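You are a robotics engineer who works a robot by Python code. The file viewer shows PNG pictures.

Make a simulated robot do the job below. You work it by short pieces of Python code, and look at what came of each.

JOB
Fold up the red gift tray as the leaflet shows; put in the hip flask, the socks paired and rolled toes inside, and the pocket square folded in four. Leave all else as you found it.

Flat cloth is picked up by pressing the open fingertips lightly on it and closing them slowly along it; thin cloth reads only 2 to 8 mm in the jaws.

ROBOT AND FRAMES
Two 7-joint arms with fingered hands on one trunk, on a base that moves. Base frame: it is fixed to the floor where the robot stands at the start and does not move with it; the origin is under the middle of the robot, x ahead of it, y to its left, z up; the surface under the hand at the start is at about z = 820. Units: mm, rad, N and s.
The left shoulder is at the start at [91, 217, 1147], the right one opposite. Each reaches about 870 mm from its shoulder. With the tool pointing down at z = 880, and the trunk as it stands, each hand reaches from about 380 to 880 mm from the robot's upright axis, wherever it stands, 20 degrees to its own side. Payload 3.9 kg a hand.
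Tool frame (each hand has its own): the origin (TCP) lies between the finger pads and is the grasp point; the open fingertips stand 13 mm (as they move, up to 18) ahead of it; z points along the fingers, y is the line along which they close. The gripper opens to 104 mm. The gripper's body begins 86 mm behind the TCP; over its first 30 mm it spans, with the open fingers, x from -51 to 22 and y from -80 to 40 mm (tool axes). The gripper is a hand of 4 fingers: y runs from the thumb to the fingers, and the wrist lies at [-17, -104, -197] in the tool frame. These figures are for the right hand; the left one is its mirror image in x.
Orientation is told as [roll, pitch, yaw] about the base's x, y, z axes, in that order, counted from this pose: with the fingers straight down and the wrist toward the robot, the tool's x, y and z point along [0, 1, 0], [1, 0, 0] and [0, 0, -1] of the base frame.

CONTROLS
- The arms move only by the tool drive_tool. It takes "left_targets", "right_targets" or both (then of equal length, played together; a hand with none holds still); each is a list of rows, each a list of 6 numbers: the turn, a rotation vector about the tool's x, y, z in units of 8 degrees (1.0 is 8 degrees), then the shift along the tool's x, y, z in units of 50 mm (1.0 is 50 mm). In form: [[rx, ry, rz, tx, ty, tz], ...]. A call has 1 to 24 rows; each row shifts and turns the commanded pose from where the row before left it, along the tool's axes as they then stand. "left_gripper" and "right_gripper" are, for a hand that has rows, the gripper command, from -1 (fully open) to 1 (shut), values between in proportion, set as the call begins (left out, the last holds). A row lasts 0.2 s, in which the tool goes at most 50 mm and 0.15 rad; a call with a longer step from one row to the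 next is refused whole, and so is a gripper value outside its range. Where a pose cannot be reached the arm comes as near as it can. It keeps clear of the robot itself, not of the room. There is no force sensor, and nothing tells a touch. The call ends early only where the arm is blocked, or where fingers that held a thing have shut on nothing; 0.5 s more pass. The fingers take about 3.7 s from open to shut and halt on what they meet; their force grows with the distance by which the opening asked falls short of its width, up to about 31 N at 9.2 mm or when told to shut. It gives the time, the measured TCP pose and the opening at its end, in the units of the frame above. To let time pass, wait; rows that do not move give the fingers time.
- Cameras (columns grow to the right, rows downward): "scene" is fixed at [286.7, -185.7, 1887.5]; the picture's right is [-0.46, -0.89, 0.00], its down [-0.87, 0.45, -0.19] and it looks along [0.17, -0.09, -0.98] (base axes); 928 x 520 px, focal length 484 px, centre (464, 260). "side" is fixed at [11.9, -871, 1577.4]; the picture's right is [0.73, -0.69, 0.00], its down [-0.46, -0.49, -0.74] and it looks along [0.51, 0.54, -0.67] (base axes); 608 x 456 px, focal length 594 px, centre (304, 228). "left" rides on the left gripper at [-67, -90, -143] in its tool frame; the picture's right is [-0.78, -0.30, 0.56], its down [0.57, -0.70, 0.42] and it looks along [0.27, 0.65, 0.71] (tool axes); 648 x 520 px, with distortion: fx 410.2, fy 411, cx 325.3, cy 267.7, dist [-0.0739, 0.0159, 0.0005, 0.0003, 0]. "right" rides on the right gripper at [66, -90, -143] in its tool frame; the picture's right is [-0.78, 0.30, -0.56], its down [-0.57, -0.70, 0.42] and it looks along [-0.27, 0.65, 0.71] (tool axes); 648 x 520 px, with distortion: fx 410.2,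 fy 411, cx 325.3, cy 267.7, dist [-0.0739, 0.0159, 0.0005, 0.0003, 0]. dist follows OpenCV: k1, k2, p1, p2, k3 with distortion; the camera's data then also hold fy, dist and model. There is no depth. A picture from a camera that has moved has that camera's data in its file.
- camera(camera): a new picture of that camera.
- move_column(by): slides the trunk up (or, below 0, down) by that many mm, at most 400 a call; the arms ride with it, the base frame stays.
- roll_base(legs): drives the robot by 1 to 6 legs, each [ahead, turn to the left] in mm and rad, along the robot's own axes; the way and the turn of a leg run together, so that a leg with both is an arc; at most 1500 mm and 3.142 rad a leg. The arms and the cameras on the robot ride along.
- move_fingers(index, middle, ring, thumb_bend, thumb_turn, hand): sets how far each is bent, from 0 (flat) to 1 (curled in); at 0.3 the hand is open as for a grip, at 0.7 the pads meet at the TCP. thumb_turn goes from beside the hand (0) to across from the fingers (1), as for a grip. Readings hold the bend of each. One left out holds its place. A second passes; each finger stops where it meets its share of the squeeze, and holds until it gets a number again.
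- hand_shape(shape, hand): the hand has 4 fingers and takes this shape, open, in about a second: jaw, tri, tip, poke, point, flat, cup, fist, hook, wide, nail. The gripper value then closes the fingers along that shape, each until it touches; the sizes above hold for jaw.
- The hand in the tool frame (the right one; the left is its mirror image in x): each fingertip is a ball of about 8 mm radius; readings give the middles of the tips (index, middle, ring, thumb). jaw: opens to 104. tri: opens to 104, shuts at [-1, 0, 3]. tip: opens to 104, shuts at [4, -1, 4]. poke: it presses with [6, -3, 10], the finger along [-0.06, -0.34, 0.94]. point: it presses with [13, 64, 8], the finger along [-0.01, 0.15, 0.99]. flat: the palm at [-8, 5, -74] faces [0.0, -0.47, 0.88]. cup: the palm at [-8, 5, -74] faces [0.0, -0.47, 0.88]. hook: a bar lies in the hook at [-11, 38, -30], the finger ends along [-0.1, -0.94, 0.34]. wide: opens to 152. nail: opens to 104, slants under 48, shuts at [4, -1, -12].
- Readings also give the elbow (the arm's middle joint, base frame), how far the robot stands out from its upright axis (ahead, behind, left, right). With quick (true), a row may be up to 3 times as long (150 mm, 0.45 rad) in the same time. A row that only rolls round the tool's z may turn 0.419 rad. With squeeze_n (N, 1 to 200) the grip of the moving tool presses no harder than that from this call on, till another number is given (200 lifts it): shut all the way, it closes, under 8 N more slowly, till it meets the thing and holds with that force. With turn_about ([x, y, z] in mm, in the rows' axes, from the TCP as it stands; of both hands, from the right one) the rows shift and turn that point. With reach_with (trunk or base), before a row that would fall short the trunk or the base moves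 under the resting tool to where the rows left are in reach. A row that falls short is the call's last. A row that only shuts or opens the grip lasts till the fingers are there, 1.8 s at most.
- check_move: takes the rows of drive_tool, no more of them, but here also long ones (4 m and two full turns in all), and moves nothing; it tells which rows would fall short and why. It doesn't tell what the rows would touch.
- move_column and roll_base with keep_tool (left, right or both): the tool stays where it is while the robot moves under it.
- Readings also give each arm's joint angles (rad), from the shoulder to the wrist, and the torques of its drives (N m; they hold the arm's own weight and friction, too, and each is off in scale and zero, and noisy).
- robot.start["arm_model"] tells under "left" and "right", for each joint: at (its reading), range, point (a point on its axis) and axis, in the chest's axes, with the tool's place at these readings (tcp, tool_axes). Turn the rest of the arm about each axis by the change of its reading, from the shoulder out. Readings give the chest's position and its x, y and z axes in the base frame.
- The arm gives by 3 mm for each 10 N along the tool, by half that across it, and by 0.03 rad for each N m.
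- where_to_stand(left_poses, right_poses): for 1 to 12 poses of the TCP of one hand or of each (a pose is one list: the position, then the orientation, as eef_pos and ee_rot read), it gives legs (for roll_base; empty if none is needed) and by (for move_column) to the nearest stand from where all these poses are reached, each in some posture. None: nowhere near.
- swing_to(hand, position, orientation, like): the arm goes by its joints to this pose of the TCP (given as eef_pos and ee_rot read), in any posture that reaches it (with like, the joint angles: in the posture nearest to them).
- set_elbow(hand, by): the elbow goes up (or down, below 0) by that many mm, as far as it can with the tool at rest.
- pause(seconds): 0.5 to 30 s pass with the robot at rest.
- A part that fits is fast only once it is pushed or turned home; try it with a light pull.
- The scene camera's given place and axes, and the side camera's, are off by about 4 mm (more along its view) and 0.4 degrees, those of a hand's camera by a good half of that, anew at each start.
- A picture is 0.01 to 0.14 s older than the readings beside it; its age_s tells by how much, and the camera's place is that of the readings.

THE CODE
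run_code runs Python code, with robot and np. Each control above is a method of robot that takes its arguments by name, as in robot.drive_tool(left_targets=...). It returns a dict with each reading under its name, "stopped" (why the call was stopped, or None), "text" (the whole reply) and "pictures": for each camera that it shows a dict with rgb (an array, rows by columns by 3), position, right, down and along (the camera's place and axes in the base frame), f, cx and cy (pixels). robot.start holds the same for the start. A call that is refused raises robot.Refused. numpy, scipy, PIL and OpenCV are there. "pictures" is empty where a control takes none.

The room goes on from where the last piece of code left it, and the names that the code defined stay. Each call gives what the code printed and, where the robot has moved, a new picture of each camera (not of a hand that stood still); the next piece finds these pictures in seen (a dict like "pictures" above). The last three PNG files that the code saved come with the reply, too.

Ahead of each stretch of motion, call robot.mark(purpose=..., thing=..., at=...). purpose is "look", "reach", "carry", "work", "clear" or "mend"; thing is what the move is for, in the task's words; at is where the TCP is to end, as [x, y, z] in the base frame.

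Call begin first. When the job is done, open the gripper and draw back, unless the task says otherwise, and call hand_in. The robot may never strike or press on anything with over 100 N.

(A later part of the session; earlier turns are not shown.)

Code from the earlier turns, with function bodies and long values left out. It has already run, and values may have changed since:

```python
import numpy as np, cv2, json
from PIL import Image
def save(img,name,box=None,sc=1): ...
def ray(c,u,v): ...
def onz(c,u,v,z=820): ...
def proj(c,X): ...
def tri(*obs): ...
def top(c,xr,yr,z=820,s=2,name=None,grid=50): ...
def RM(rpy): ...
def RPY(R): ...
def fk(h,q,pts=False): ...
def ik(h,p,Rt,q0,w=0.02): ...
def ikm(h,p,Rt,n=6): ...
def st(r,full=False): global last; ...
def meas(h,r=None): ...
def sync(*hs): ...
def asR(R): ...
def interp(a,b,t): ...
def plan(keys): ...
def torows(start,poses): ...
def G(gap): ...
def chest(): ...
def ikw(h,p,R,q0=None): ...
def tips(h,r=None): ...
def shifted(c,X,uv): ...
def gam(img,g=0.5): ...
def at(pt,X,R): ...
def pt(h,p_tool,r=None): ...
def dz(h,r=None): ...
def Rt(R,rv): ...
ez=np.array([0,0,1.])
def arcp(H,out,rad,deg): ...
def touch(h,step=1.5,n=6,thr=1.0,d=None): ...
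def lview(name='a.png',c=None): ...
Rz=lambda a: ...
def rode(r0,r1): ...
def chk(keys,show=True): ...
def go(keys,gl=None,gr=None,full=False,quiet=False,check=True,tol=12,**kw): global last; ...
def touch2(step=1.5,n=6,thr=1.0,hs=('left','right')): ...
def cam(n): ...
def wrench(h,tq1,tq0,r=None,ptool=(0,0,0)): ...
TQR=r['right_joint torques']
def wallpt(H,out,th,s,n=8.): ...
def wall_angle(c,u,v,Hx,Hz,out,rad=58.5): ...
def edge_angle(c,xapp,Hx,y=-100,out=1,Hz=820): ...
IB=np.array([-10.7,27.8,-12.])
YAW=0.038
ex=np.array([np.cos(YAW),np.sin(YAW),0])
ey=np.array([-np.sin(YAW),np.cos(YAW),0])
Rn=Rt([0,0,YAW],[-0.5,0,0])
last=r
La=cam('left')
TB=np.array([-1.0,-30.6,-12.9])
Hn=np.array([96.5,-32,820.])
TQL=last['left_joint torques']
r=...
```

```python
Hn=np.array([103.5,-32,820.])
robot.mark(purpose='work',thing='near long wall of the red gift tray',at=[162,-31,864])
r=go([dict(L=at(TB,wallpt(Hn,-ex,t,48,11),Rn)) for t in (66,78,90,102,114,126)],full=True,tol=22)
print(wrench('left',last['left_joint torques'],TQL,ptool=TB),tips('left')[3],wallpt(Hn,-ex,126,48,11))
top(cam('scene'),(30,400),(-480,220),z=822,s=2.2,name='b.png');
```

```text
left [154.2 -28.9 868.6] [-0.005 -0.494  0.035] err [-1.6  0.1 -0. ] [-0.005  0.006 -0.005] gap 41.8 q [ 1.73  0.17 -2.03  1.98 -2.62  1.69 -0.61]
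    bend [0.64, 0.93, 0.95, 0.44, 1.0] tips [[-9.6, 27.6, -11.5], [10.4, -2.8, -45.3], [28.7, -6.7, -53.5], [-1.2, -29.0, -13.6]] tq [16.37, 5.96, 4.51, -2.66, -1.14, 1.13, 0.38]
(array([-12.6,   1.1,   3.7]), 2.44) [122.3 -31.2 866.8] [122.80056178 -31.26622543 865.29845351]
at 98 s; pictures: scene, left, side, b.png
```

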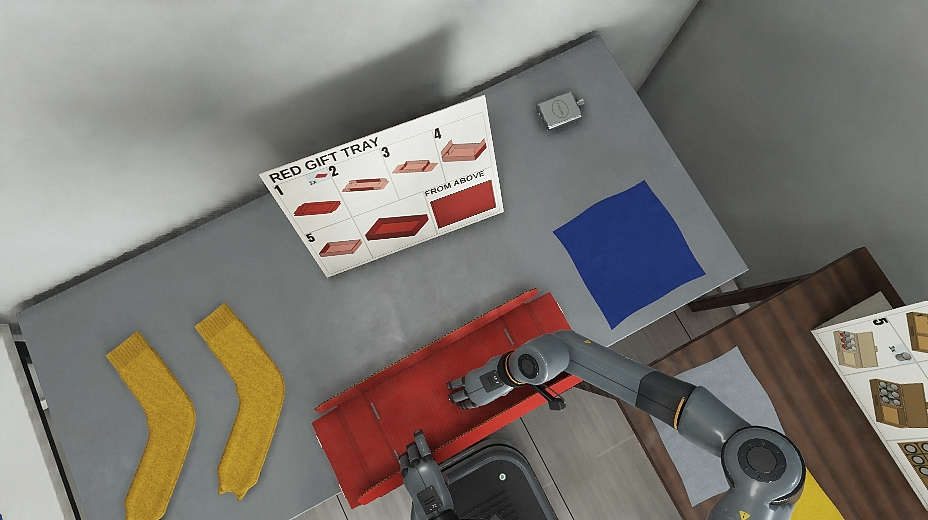

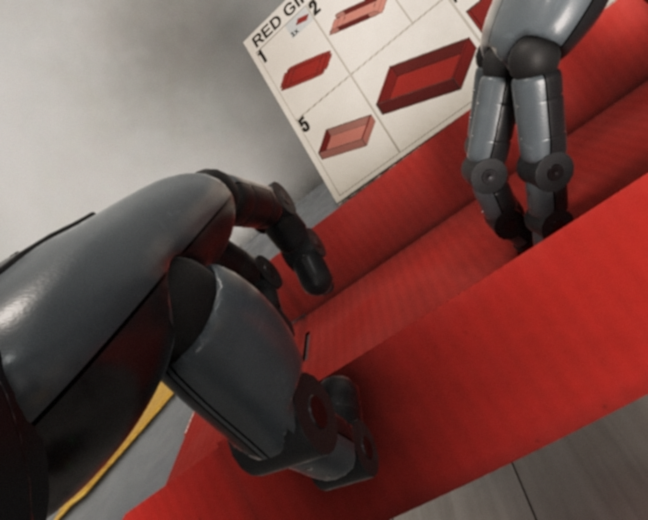

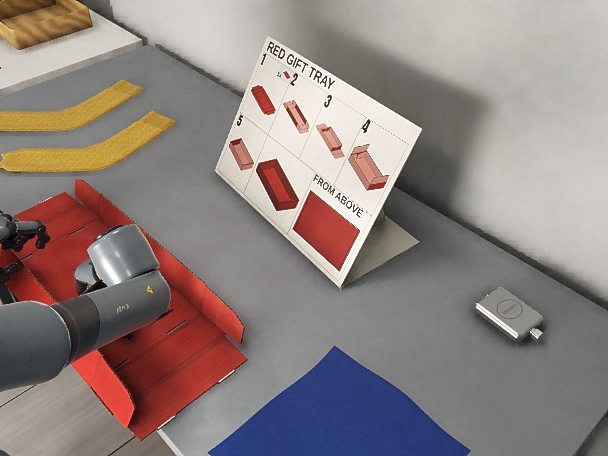

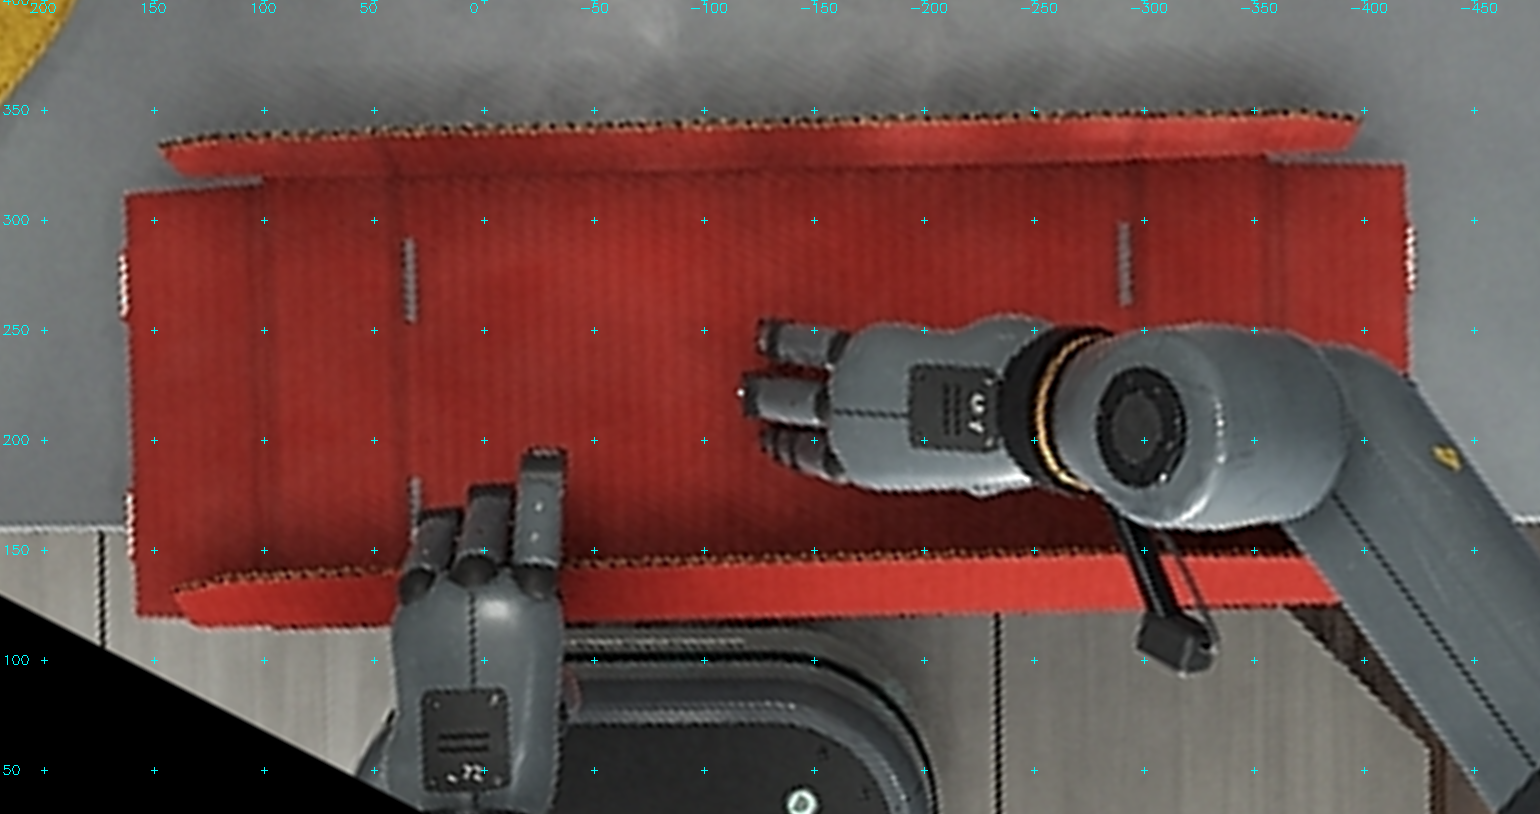

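```python
r=go([dict(L=at(TB,wallpt(Hn,-ex,t,48,11),Rn)) for t in (133,138,141,141)],full=True,tol=22)
print(wrench('left',last['left_joint torques'],TQL,ptool=TB),tips('left')[3],wallpt(Hn,-ex,141,48,11))
a=top(cam('scene'),(60,260),(-300,220),z=822,s=2.8)
robot.mark(purpose='clear',thing='near long wall of the red gift tray',at=[120,20,930])
r=go([dict(L=at(TB,wallpt(Hn,-ex,t,50,11),Rn)) for t in (128,110,92,76)]+[dict(L=at(TB,wallpt(Hn,-ex,68,62,12),Rn)),dict(L=at(TB,Hn-32*ex+80*ez+10*ey,Rn)),dict(L=([150,40,935],Rt([0,0,0],[-0.15,0,0])))],full=True,tol=22)
r=robot.hand_shape(shape='point',hand='left'); st(r,True)
b=top(cam('scene'),(60,260),(-300,220),z=822,s=2.8)
Image.fromarray(np.vstack([a,b])).save('b.png')
```

```text
left [164.2 -29.2 863.5] [-0.01  -0.492  0.037] err [-2.6 -0.6  1.4] [-0.009  0.008 -0.006] gap 42.0 q [ 1.73  0.18 -2.04  1.96 -2.63  1.65 -0.62]
    bend [0.64, 0.93, 0.95, 0.42, 1.0] tips [[-9.6, 27.6, -11.5], [10.4, -2.8, -45.3], [28.7, -6.7, -53.5], [-0.5, -29.5, -12.6]] tq [16.16, 6.81, 3.31, -2.96, -0.7, 1.19, 0.24]
(array([-13.5,  -1.1,   5.5]), 2.96) [132.3 -30.8 860.7] [133.85854978 -30.84581951 858.75598435]
left [150.9  40.7 933.9] [-0.005 -0.148 -0.002] err [ 0.9  0.7 -1.1] [-0.005  0.002 -0.003] gap 41.2 q [ 2.01  0.68 -2.04  2.28 -2.35  1.18 -0.85]
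    bend [0.64, 0.93, 0.95, 0.43, 1.0] tips [[-9.6, 27.6, -11.5], [10.4, -2.8, -45.3], [28.7, -6.7, -53.5], [-1.6, -28.9, -13.6]] tq [14.52, 3.29, 5.4, -1.56, -0.19, 0.48, 0.32]
left [151.   40.7 933.6] [-0.005 -0.147 -0.002] point gap 0.0 q [ 2.01  0.68 -2.04  2.28 -2.35  1.18 -0.85]
    bend [0.28, 0.96, 0.96, 0.99, 0.82] tips [[-12.7, 64.7, -1.6], [10.7, -8.0, -49.7], [30.5, -10.8, -55.1], [-20.3, 32.4, -27.6]] tq [15.21, 3.49, 5.3, -1.35, -0.29, 0.46, 0.32] elb [81.0, 261.9, 1381.9]
right [ 205.1 -189.2  837.2] [-0.023 -0.016  1.559] jaw gap 104.0 q [ 0.93  1.29 -1.52  1.62 -0.82  0.72  1.53]
    bend [0.3, 0.3, 0.3, 0.29, 0.97] tips [[12.7, 59.2, 2.1], [-11.1, 60.2, 4.1], [-36.0, 60.4, -0.3], [-0.5, -60.7, 0.6]] tq [1.25, 6.69, -4.38, -2.16, -3.4, 1.35, -0.24] elb [-29.1, -468.9, 1198.7]
base [-262.3, -3.5, 0.004] chest [-266.5, -0.2, 1227.7] t 103.7
at 104 s; pictures: scene, left, side, b.png
```

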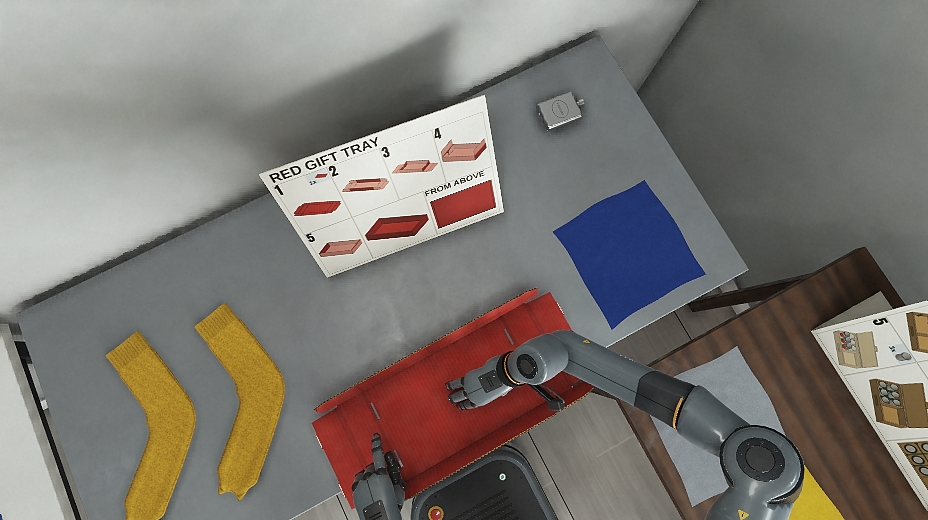

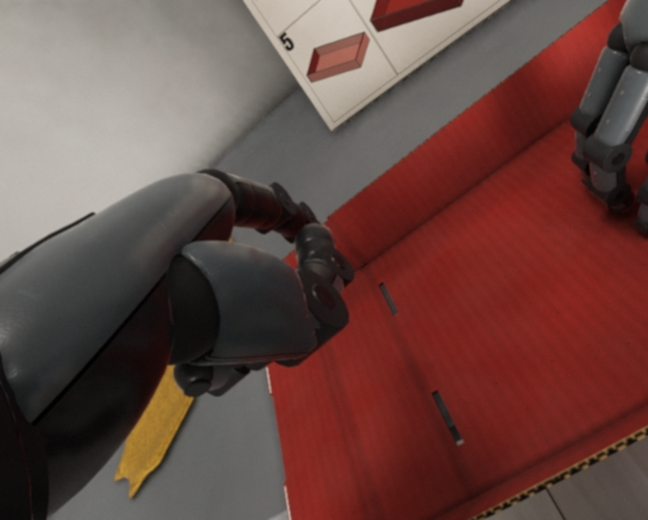

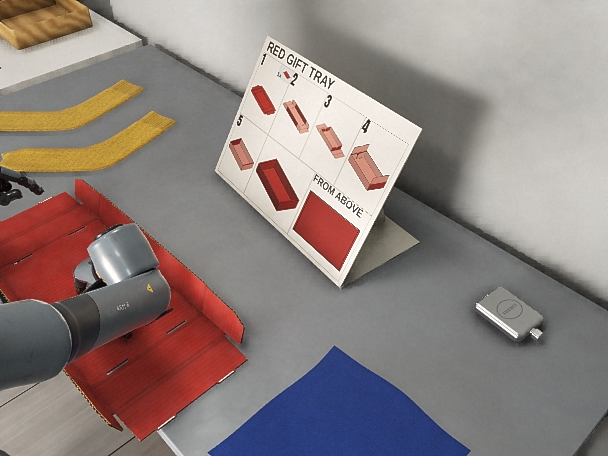

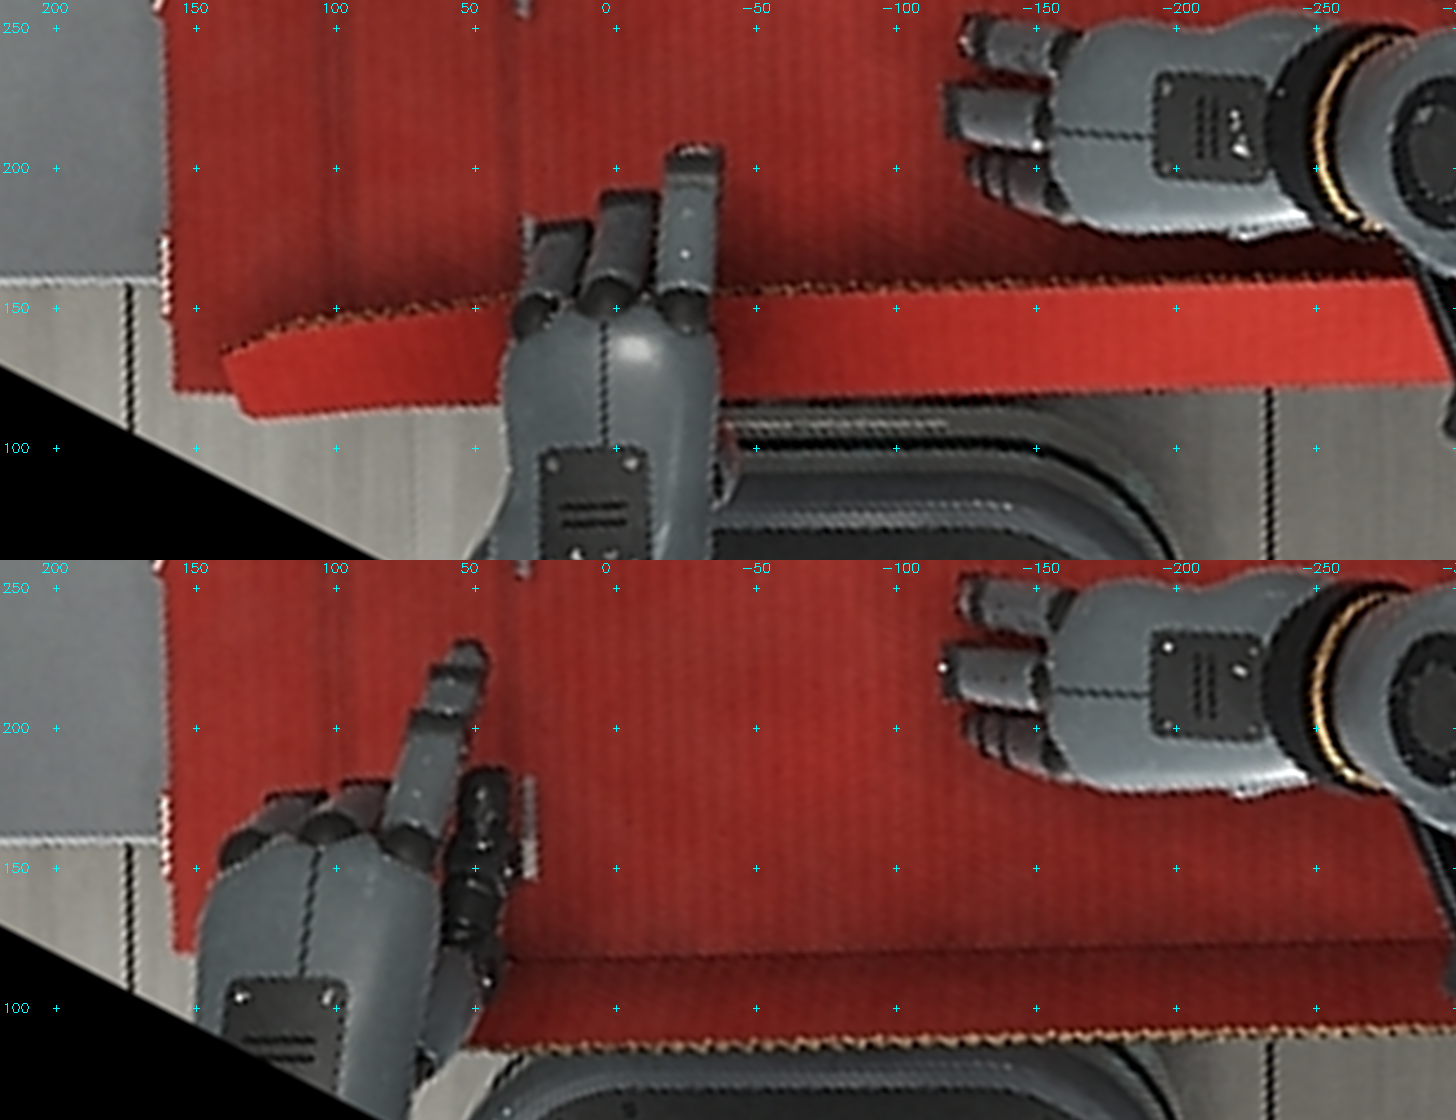

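```python
La=seen['left']
top(La,(60,380),(-160,200),z=821.5,s=4,name='a.png',grid=10)
top(seen['scene'],(30,400),(-480,220),z=822,s=2.2,name='b.png')
print(wrench('right',last['right_joint torques'],TQR,ptool=(-11,50,10)))
```

```text
(array([ 4.7,  3.1, 23.3]), 3.15)
at 104 s; pictures: a.png, b.png
```

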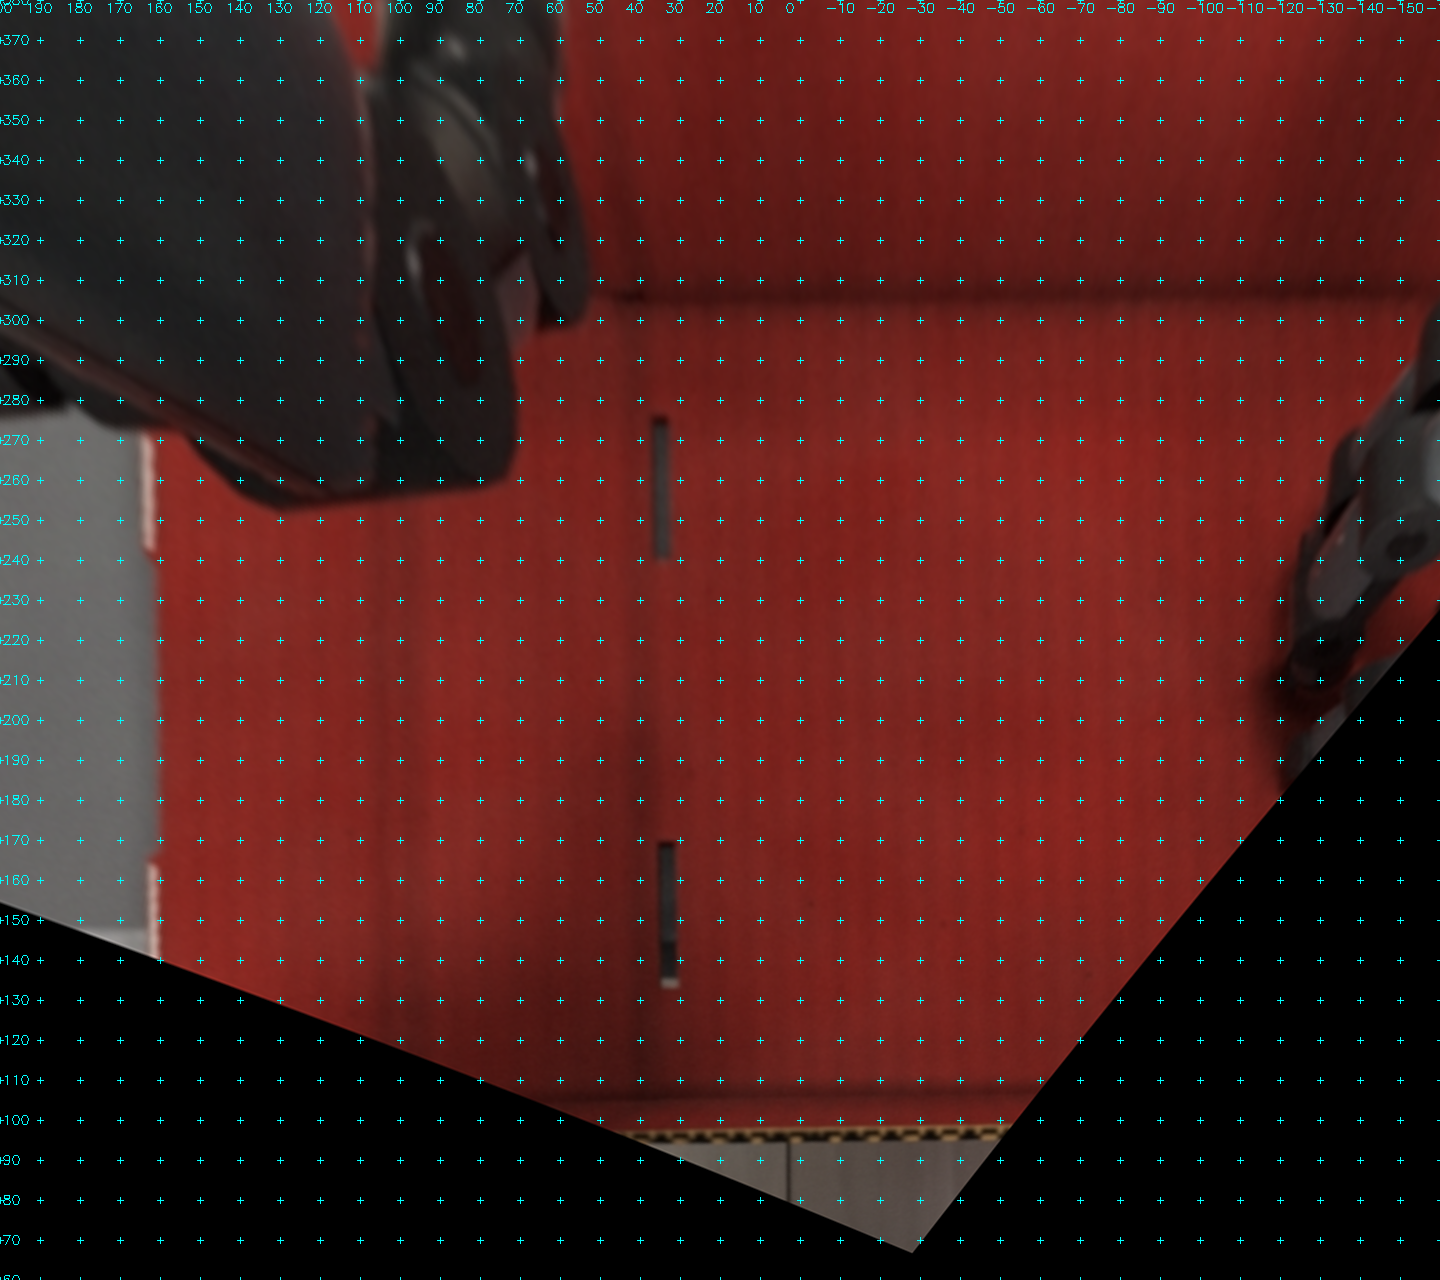

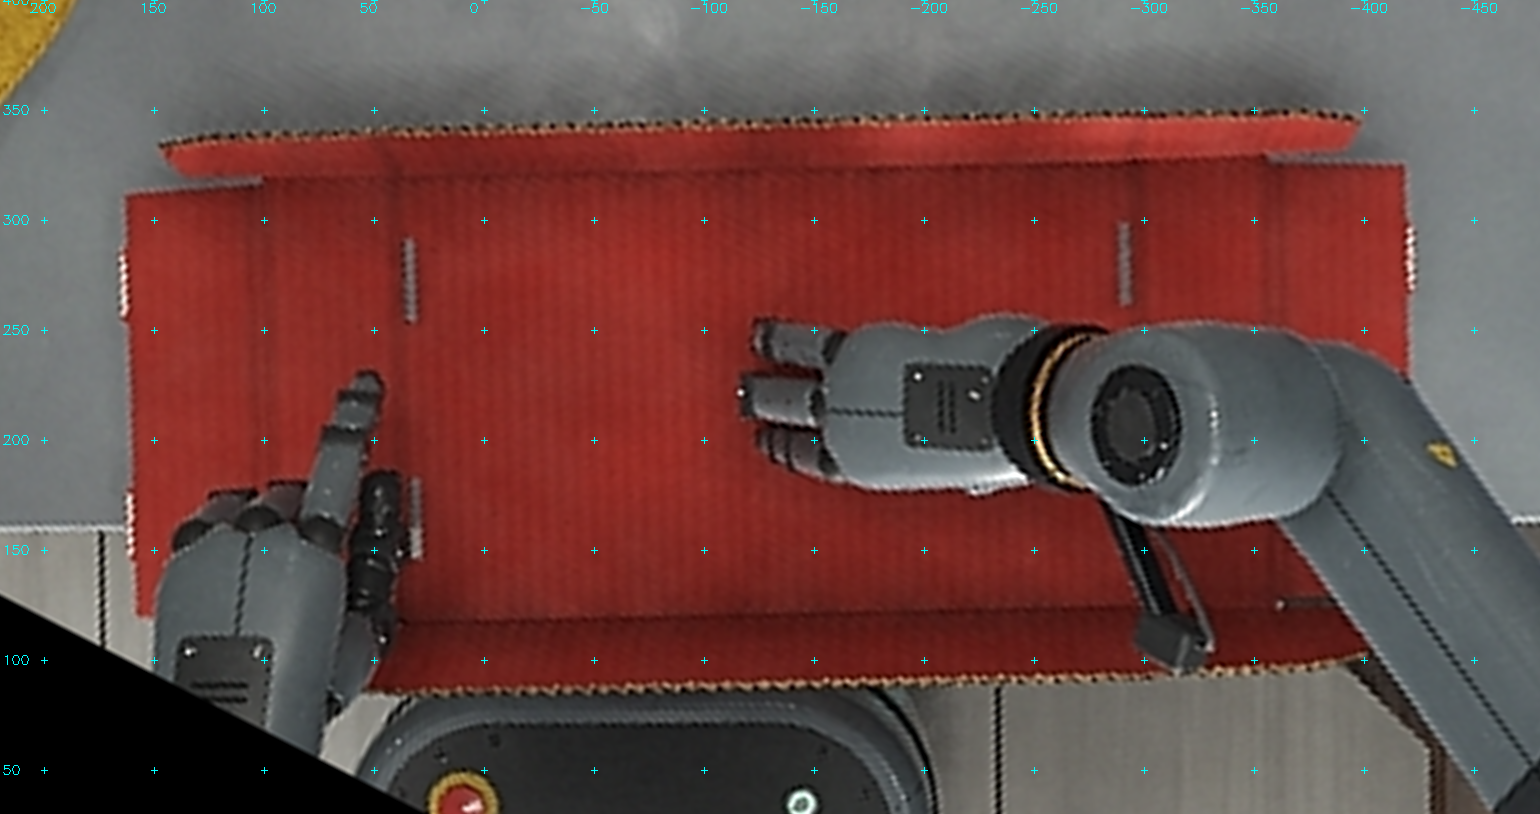

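```python
class Tray:
    def __init__(s,C,yaw): s.C=np.array(C,float); s.yaw=yaw; s.ex=np.array([np.cos(yaw),np.sin(yaw),0]); s.ey=np.array([-np.sin(yaw),np.cos(yaw),0])
    def P(s,u,v,z=0): return s.C+u*s.ey+v*s.ex+z*ez
    def ear(s,su,sv,al,d=62,h=40,n=9.5,th=70):
        t=np.radians(th);a=np.radians(al)
        w=np.cos(t)*sv*s.ex+np.sin(t)*ez; m=-np.sin(t)*sv*s.ex+np.cos(t)*ez
        e=np.cos(a)*su*s.ey+np.sin(a)*m; o=np.sin(a)*su*s.ey-np.cos(a)*m
        return s.P(su*165.5,sv*102)+h*w+d*e+n*o
TL=Tray([208.5,-128,820],0.022)
PT=np.array([-12.7,64.7,-1.6])
def earkeys(T,K,P_,Rr,su,sv,first=True):
    k=[{K:at(P_,T.ear(su,sv,-18)+[0,0,48],Rr)},{K:at(P_,T.ear(su,sv,-16)+[0,0,6],Rr),'v':22}]
    k+=[{K:at(P_,T.ear(su,sv,a,th=73 if a<60 else 69),Rr)} for a in (-4,12,30,48,66,84,102,118,131,139,139)]
    k+=[{K:at(P_,T.ear(su,sv,a),Rr)} for a in (122,100,78,62)]+[{K:at(P_,T.ear(su,sv,54)+[0,0,36],Rr)}]
    return k
for yw,pi_ in ((-0.3,0.25),(-0.8,0.25),(-1.3,0.25)):
    Rr=Rt([0,0,yw],[pi_,0,0]); print(yw)
    chk(earkeys(TL,'L',PT,Rr,1,-1)); chk(earkeys(TL,'L',PT,Rr,1,-1)[:2]+earkeys(TL,'L',PT,Rr,1,1))
    for nm,X in (('near0',TL.ear(1,-1,-16)),('far0',TL.ear(1,1,-16)),('far135',TL.ear(1,1,135))):
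        q,e,mg=ikw('left',*at(PT,X,Rr)); q2,e2,mg2=ikw('left',*at(PT,X,Rr),[0.9,1.5,-1.5,1.9,-0.8,0.6,1.6]); print(nm,q.round(2),round(e,3),round(mg,2),'|',q2.round(2),round(e2,3),round(mg2,2))
Rf=Rt([0,0,-1.55],[-0.5,0,0])
for nm,pose in (('hold',([205,-60,836],RM([0,0,-1.55]))),('flap',at(TB,[125,180,807],Rf)),('roll',([205,30,850],RM([0,0,-1.55])))):
    q,e,mg=ikw('left',*pose); q2,e2,mg2=ikw('left',*pose,[0.9,1.5,-1.5,1.9,-0.8,0.6,1.6]); print(nm,q.round(2),round(e,3),round(mg,2),'|',q2.round(2),round(e2,3),round(mg2,2))
```

```text
-0.3
23 rows; left hand would fall short: row 4, 5 (row 4: joint 4 at its end (1 is at the shoulder); short by 17.0 mm and 0.052 rad; another posture of the arm reaches the last pose; with reach_with the robot looks for a place from which the rows are in reach)
left fingertips at the last pose, as now bent (base frame): [[130.0, 80.0, 907.0], [82.0, 120.0, 972.0], [87.0, 139.0, 978.0], [104.0, 80.0, 940.0]]
33 rows; left hand would fall short: row 3 (row 3: joint 4 at its end (1 is at the shoulder); short by 51.0 mm and 0.157 rad; another posture of the arm reaches the last pose; with reach_with the robot looks for a place from which the rows are in reach)
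left fingertips at the last pose, as now bent (base frame): [[278.0, 83.0, 907.0], [230.0, 123.0, 972.0], [234.0, 142.0, 977.0], [252.0, 83.0, 940.0]]
near0 [ 1.61  1.12 -2.07  2.51 -2.47  0.99 -1.42] 0.004 0.0 | [ 1.63  1.02 -2.57  2.51  0.07 -0.9   2.15] 0.131 0.0
far0 [ 1.37  1.01 -1.69  1.56 -1.77  0.77 -2.48] 0.0 0.52 | [ 0.99  1.02 -1.35  1.91  0.9  -1.03  0.96] 0.0 0.61
far135 [ 1.5   0.88 -1.69  1.78 -1.93  0.93 -2.08] 0.0 0.74 | [ 1.1   0.9  -1.45  2.1   0.81 -1.2   1.27] 0.0 0.41
-0.8
25 rows; ok
35 rows; left hand would fall short: row 8, 9, 10, 11, 12, 13, 17, 18 (row 8: joint 7 at its end (1 is at the shoulder); short by 57.0 mm and 0.0 rad; another posture of the arm reaches the last pose; with reach_with the robot looks for a place from which the rows are in reach)
left fingertips at the last pose, as now bent (base frame): [[278.0, 84.0, 907.0], [255.0, 142.0, 972.0], [268.0, 157.0, 977.0], [255.0, 96.0, 940.0]]
near0 [ 1.34  1.45 -1.85  2.42 -2.23  0.71 -2.45] 0.001 0.1 | [-0.38  0.52 -0.12  2.41 -2.5   1.54  2.74] 0.001 0.1
far0 [ 1.96  0.59 -2.57  1.53 -2.86 -0.22 -1.14] 0.114 0.0 | [ 1.55  0.97 -2.07  1.41 -1.01  0.51  2.74] 0.001 0.26
far135 [ 2.25  0.3  -2.57  1.78 -2.86 -0.1  -0.75] 0.008 0.0 | [ 2.04  0.65 -2.57  1.75 -0.48  0.15  2.74] 0.002 0.0
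-1.3
28 rows; left hand would fall short: row 5, 6, 7, 8, 9, 10, 11, 12, 13, 14 (row 5: joint 3, 7 at its end (1 is at the shoulder); short by 20.0 mm and 0.192 rad; another posture of the arm reaches the last pose; with reach_with the robot looks for a place from which the rows are in reach)
left fingertips at the last pose, as now bent (base frame): [[130.0, 81.0, 907.0], [138.0, 143.0, 972.0], [156.0, 150.0, 977.0], [116.0, 103.0, 940.0]]
38 rows; left hand would fall short: row 5, 6, 7, 8, 9, 10, 11, 12, 13, 14, 15, 16, 17, 18, 19 (row 5: joint 3, 7 at its end (1 is at the shoulder); short by 20.0 mm and 0.192 rad; another posture of the arm reaches the last pose; with reach_with the robot looks for a place from which the rows are in reach)
left fingertips at the last pose, as now bent (base frame): [[278.0, 84.0, 907.0], [286.0, 146.0, 972.0], [304.0, 153.0, 977.0], [264.0, 105.0, 940.0]]
near0 [ 2.13  0.8  -2.57  2.3  -2.69  0.13 -1.83] 0.031 0.0 | [-0.02  0.99 -0.36  2.2  -2.03  1.32  2.52] 0.0 0.31
far0 [ 1.87  0.53 -2.57  1.23 -2.86 -0.6  -1.57] 0.095 0.0 | [ 1.17  0.89 -1.47  1.1  -1.17  0.95  2.09] 0.0 0.91
far135 [ 2.14  0.36 -2.57  1.55 -2.83 -0.42 -1.34] 0.001 0.0 | [ 1.41  0.9  -1.72  1.45 -1.19  0.77  2.47] 0.0 0.53
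hold [ 1.97  0.26 -2.39  1.47 -2.44 -0.37 -1.91] 0.0 0.17 | [ 1.25  0.69 -1.68  1.45 -1.1   0.54  2.21] 0.0 0.79
flap [ 1.39  1.12 -2.23  1.64 -2.67 -0.82 -2.56] 0.0 0.2 | [ 0.33  1.21 -1.12  1.65 -0.47  0.82  1.  ] 0.0 0.86
roll [ 1.97  0.5  -2.45  1.63 -2.51 -0.41 -2.03] 0.0 0.11 | [ 1.1   0.95 -1.54  1.59 -1.14  0.65  2.08] 0.0 0.92
at 104 s; pictures: scene, side
```

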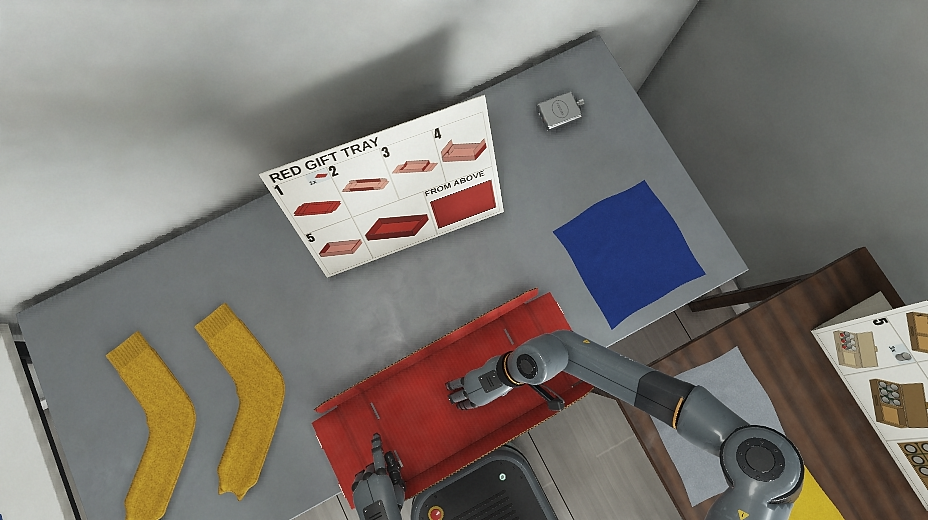

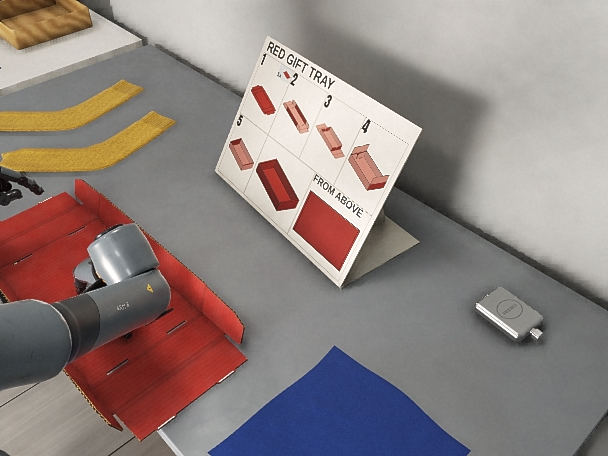

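```python
Rr=Rt([0,0,-0.75],[0.25,0,0]); Rr2=Rt([0,0,-0.3],[0.25,0,0])
k1=earkeys(TL,'L',PT,Rr,1,-1); k2=earkeys(TL,'L',PT,Rr2,1,1)
print(chk(k1+k2))
k1[0]['R']=([202,-192,830],Rt([0,0,np.pi/2],[0.02,0,0]))
robot.mark(purpose='work',thing='left near ear of the red gift tray',at=[110,45,870])
r=go(k1[:13],full=True,tol=22)
print(tips('left')[0],TL.ear(1,-1,139))
top(cam('scene'),(30,400),(-200,220),z=822,s=3,name='b.png');
```

```text
48 rows; ok
True
left [ 98.5  47.5 887.4] [ 0.     0.252 -0.752] err [ 1.9 -0.1 -1.5] [ 0.001  0.001 -0.002] gap 0.0 q [ 1.83  0.91 -2.08  2.15 -1.99  0.6  -2.09]
    bend [0.29, 1.0, 1.0, 1.0, 0.88] tips [[-13.0, 62.5, -0.4], [10.9, -6.9, -56.0], [30.3, -9.3, -60.7], [-17.8, 30.4, -25.6]] tq [14.98, 3.02, 6.27, -0.65, 0.28, -0.6, 0.3]
right [ 203.9 -190.9  838.1] [-0.007 -0.007  1.564] err [1.9 1.1 8.1] [ 0.027 -0.007 -0.007] gap 104.0 q [ 0.95  1.29 -1.53  1.62 -0.83  0.74  1.55]
    bend [0.3, 0.3, 0.3, 0.29, 0.97] tips [[12.7, 59.2, 2.1], [-11.1, 60.2, 4.1], [-36.0, 60.4, -0.3], [-0.5, -60.7, 0.6]] tq [5.68, 5.11, 2.15, -0.15, -0.75, 0.16, -0.07]
[133.9  -3.4 872.2] [135.04780735  -4.64540048 873.95179567]
at 108 s; pictures: scene, left, side, b.png
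```

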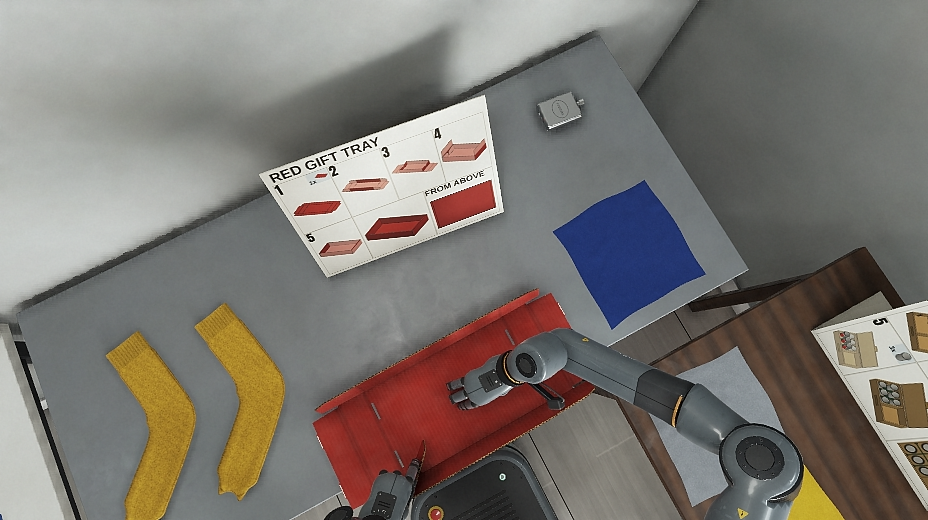

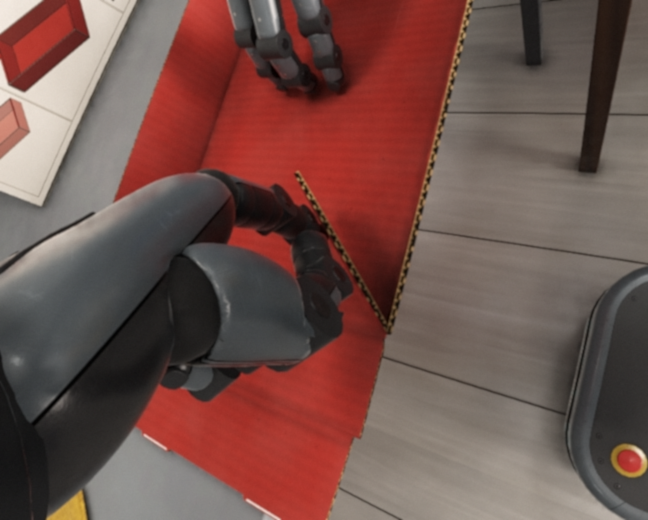

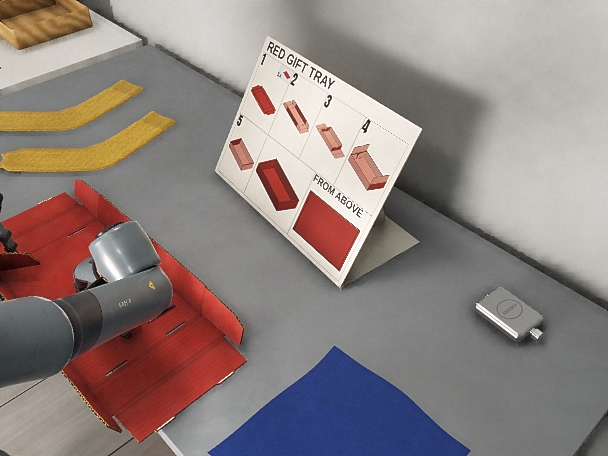

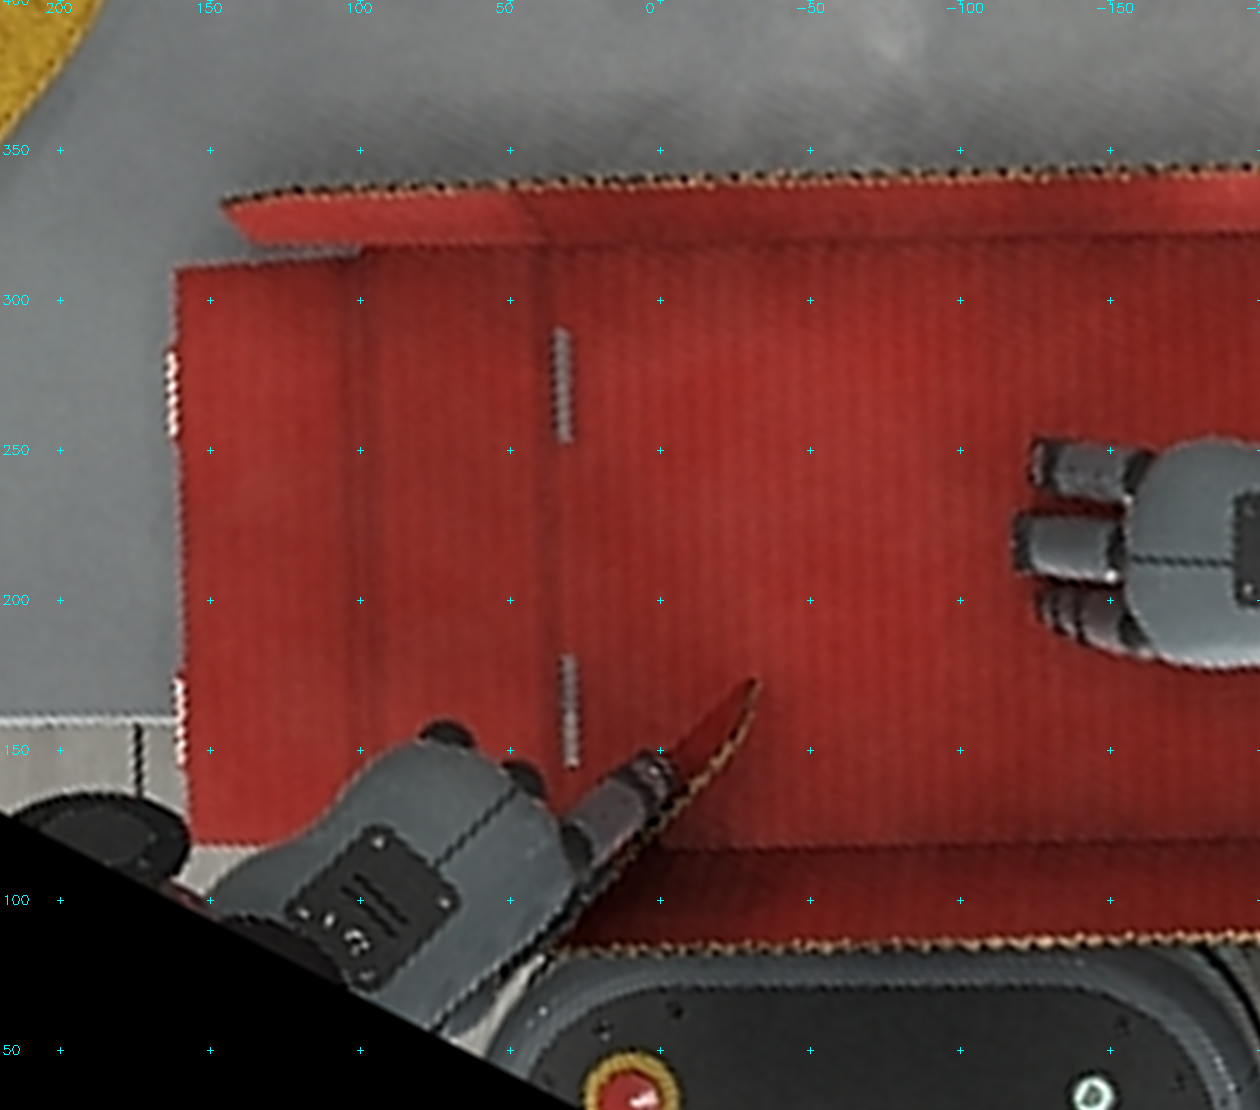

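```python
PT=np.array([-13,63,-0.6]); k1=earkeys(TL,'L',PT,Rr,1,-1); k2=earkeys(TL,'L',PT,Rr2,1,1)
robot.mark(purpose='reach',thing='left far ear of the red gift tray',at=[290,125,875])
r=go(k1[13:]+k2[:2],tol=22)
robot.mark(purpose='work',thing='left far ear of the red gift tray',at=[225,25,885])
r=go(k2[2:13],full=True,tol=22)
a=top(cam('scene'),(30,400),(-100,220),z=822,s=2.4)
r=go(k2[13:]+[dict(L=(k2[-1]['L'][0]+[-5,10,35],None))],tol=22)
b=top(cam('scene'),(30,400),(-100,220),z=822,s=2.4)
Image.fromarray(np.hstack([a,b])).save('b.png')
```

```text
left [291.5 127.8 867.8] [-0.001  0.25  -0.304] err [ 2.2 -0.2 -1.8] [-0.001  0.    -0.004] gap 96.0 q [ 1.67  0.93 -2.09  1.55 -1.53  0.56 -2.48]
left [224.4  28.9 887.9] [-0.007  0.25  -0.303] err [ 1.6 -0.1 -1.6] [-0.006  0.002 -0.001] gap 0.0 q [ 1.79  0.77 -2.04  1.73 -1.74  0.68 -2.  ]
    bend [0.28, 1.0, 1.0, 1.0, 0.88] tips [[-12.7, 64.4, -0.1], [10.9, -6.9, -56.0], [30.3, -9.3, -60.7], [-17.8, 30.4, -25.6]] tq [18.47, 4.4, 7.1, -2.37, 0.27, -0.45, 0.31]
left [220.7 124.1 956.9] [-0.007  0.248 -0.304] err [ 2.7  0.4 -1.9] [-0.007  0.    -0.002] gap 96.0 q [ 1.91  1.17 -2.11  1.93 -1.6   0.69 -2.33]
at 116 s; pictures: scene, left, side, b.png
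```

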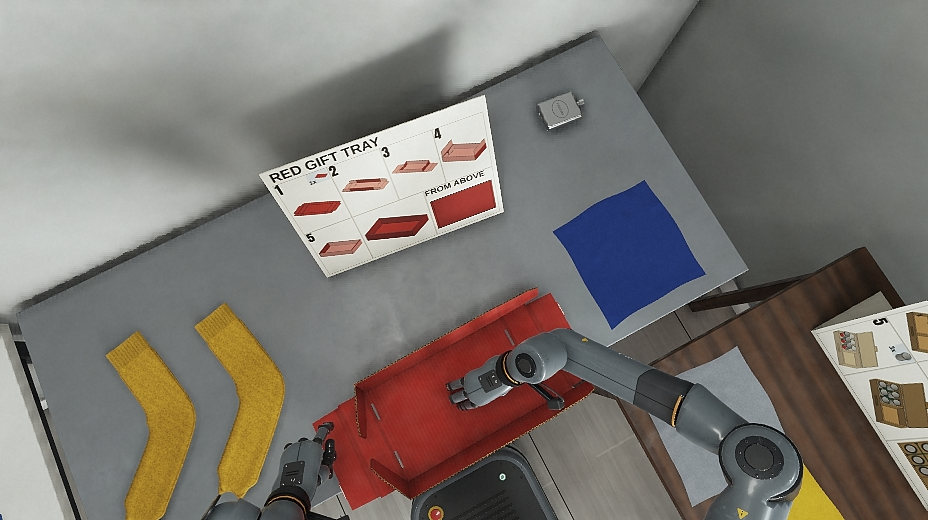

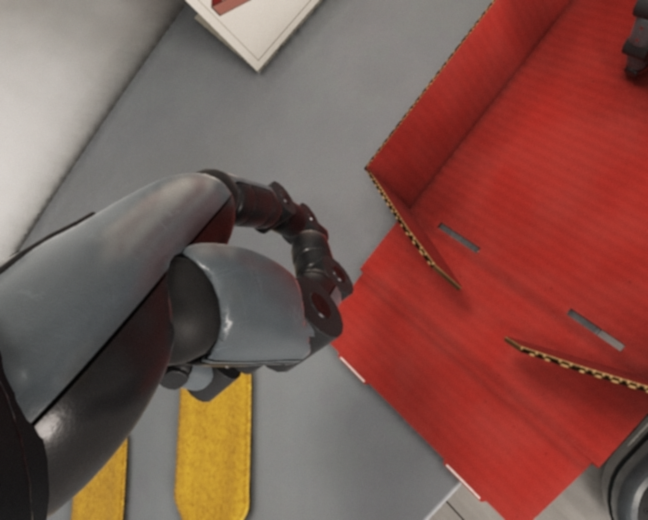

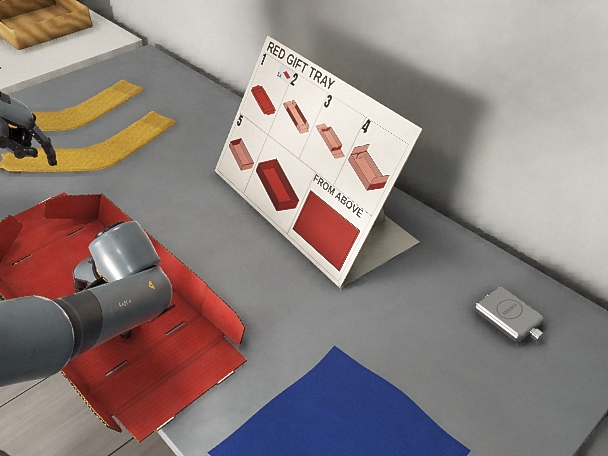

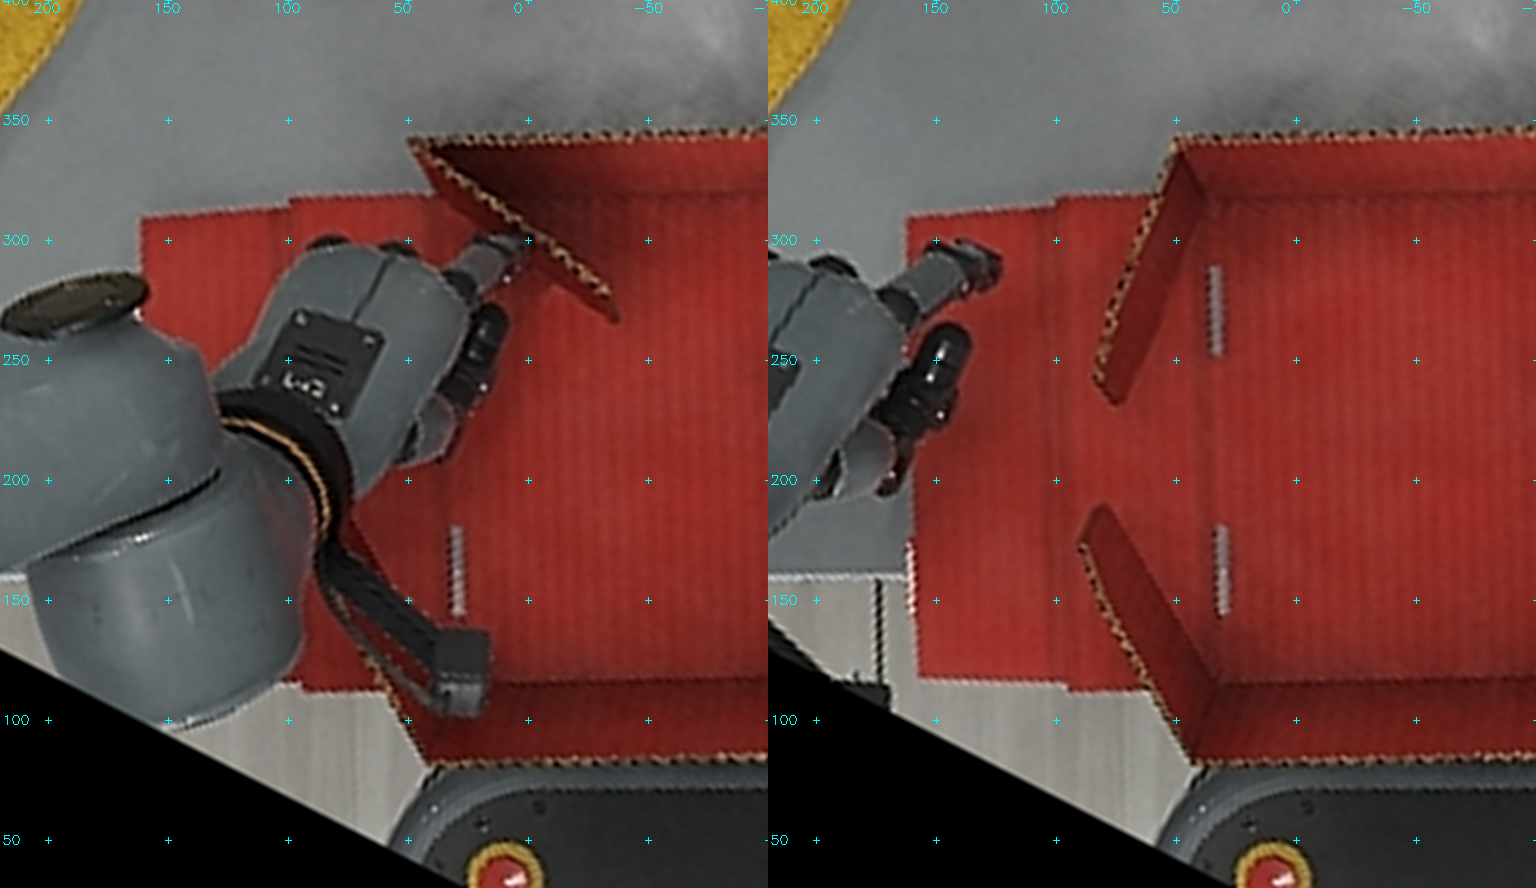

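```python
def swing(h,p,R,q0,show=True):
    R=asR(R); q,e,mg=ikw(h,p,R,q0); c,A=chest(); qa=np.array(last[h+'_joint angles'])
    path=np.array([c+A@fk(h,qa+(q-qa)*t)[0] for t in np.linspace(0,1,11)])
    if show: print(q.round(2),round(e,3),round(mg,2)); print(path.round(0).tolist())
    return q,path
RLh=Rt([0,0,-np.pi/2+0.022],[0.015,0,0])
q,path=swing('left',[198,-40,950],RLh,[1.25,0.69,-1.68,1.45,-1.1,0.54,2.21])
robot.mark(purpose='reach',thing='right ears of the red gift tray',at=[200,-380,945])
r=go([dict(R=([203,-192,850],None),v=10),dict(R=([203,-200,905],None)),dict(R=([190,-385,945],Rt([0,0,1.45],[0.2,0,0])))])
r=robot.hand_shape(shape='point',hand='right'); last=r
r=robot.hand_shape(shape='jaw',hand='left'); last=r
robot.mark(purpose='reach',thing='floor of the red gift tray',at=[198,-108,834])
if path[:,2].min()>935:
    r=robot.swing_to(hand='left',position=[198,-40,950],orientation=[float(x) for x in RPY(RLh)],like=[float(x) for x in q]); st(r,True); sync('left')
Ra=cam('right')
top(Ra,(60,380),(-460,-100),z=826.5,s=4,name='a.png',grid=10);
```

```text
[ 1.55  0.89 -1.78  1.7  -0.95  0.58  2.29] 0.0 0.71
[[221.0, 124.0, 957.0], [222.0, 88.0, 960.0], [231.0, 57.0, 965.0], [244.0, 35.0, 971.0], [257.0, 21.0, 973.0], [266.0, 15.0, 970.0], [267.0, 12.0, 964.0], [259.0, 8.0, 955.0], [242.0, -0.0, 948.0], [220.0, -16.0, 945.0], [198.0, -40.0, 950.0]]
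right [ 190.4 -385.7  945.6] [0.002 0.201 1.45 ] err [ 0.4 -0.7  0.6] [-0.001  0.002 -0.   ] gap 104.0 q [ 1.01  1.73 -1.48  1.64 -0.84  1.04  1.52]
left [198.2 -40.  949.9] [ 0.002  0.017 -1.55 ] jaw gap 94.9 q [ 1.55  0.89 -1.78  1.71 -0.96  0.58  2.3 ]
    bend [0.31, 0.3, 0.3, 0.35, 0.98] tips [[-12.0, 58.9, 3.4], [11.5, 60.4, 4.1], [34.0, 59.2, 1.0], [-0.3, -60.0, 1.4]] tq [18.4, 4.27, 8.5, -0.84, 0.91, -0.55, 0.32] elb [81.1, 350.8, 1277.2]
right [ 190.1 -385.4  945.4] [0.002 0.2   1.452] point gap 0.0 q [ 1.06  1.74 -1.53  1.64 -0.83  1.04  1.52]
    bend [0.29, 1.0, 1.0, 0.99, 0.88] tips [[13.1, 63.4, -0.4], [-10.5, -6.6, -56.2], [-30.0, -10.0, -62.3], [17.5, 29.4, -26.5]] tq [7.92, 7.35, 7.07, -1.42, 1.18, 0.36, 0.09] elb [-114.0, -500.0, 1290.1]
base [-262.3, -3.5, 0.004] chest [-264.5, -1.2, 1227.7] t 126.9
at 127 s; pictures: scene, right, left, side, a.png
```

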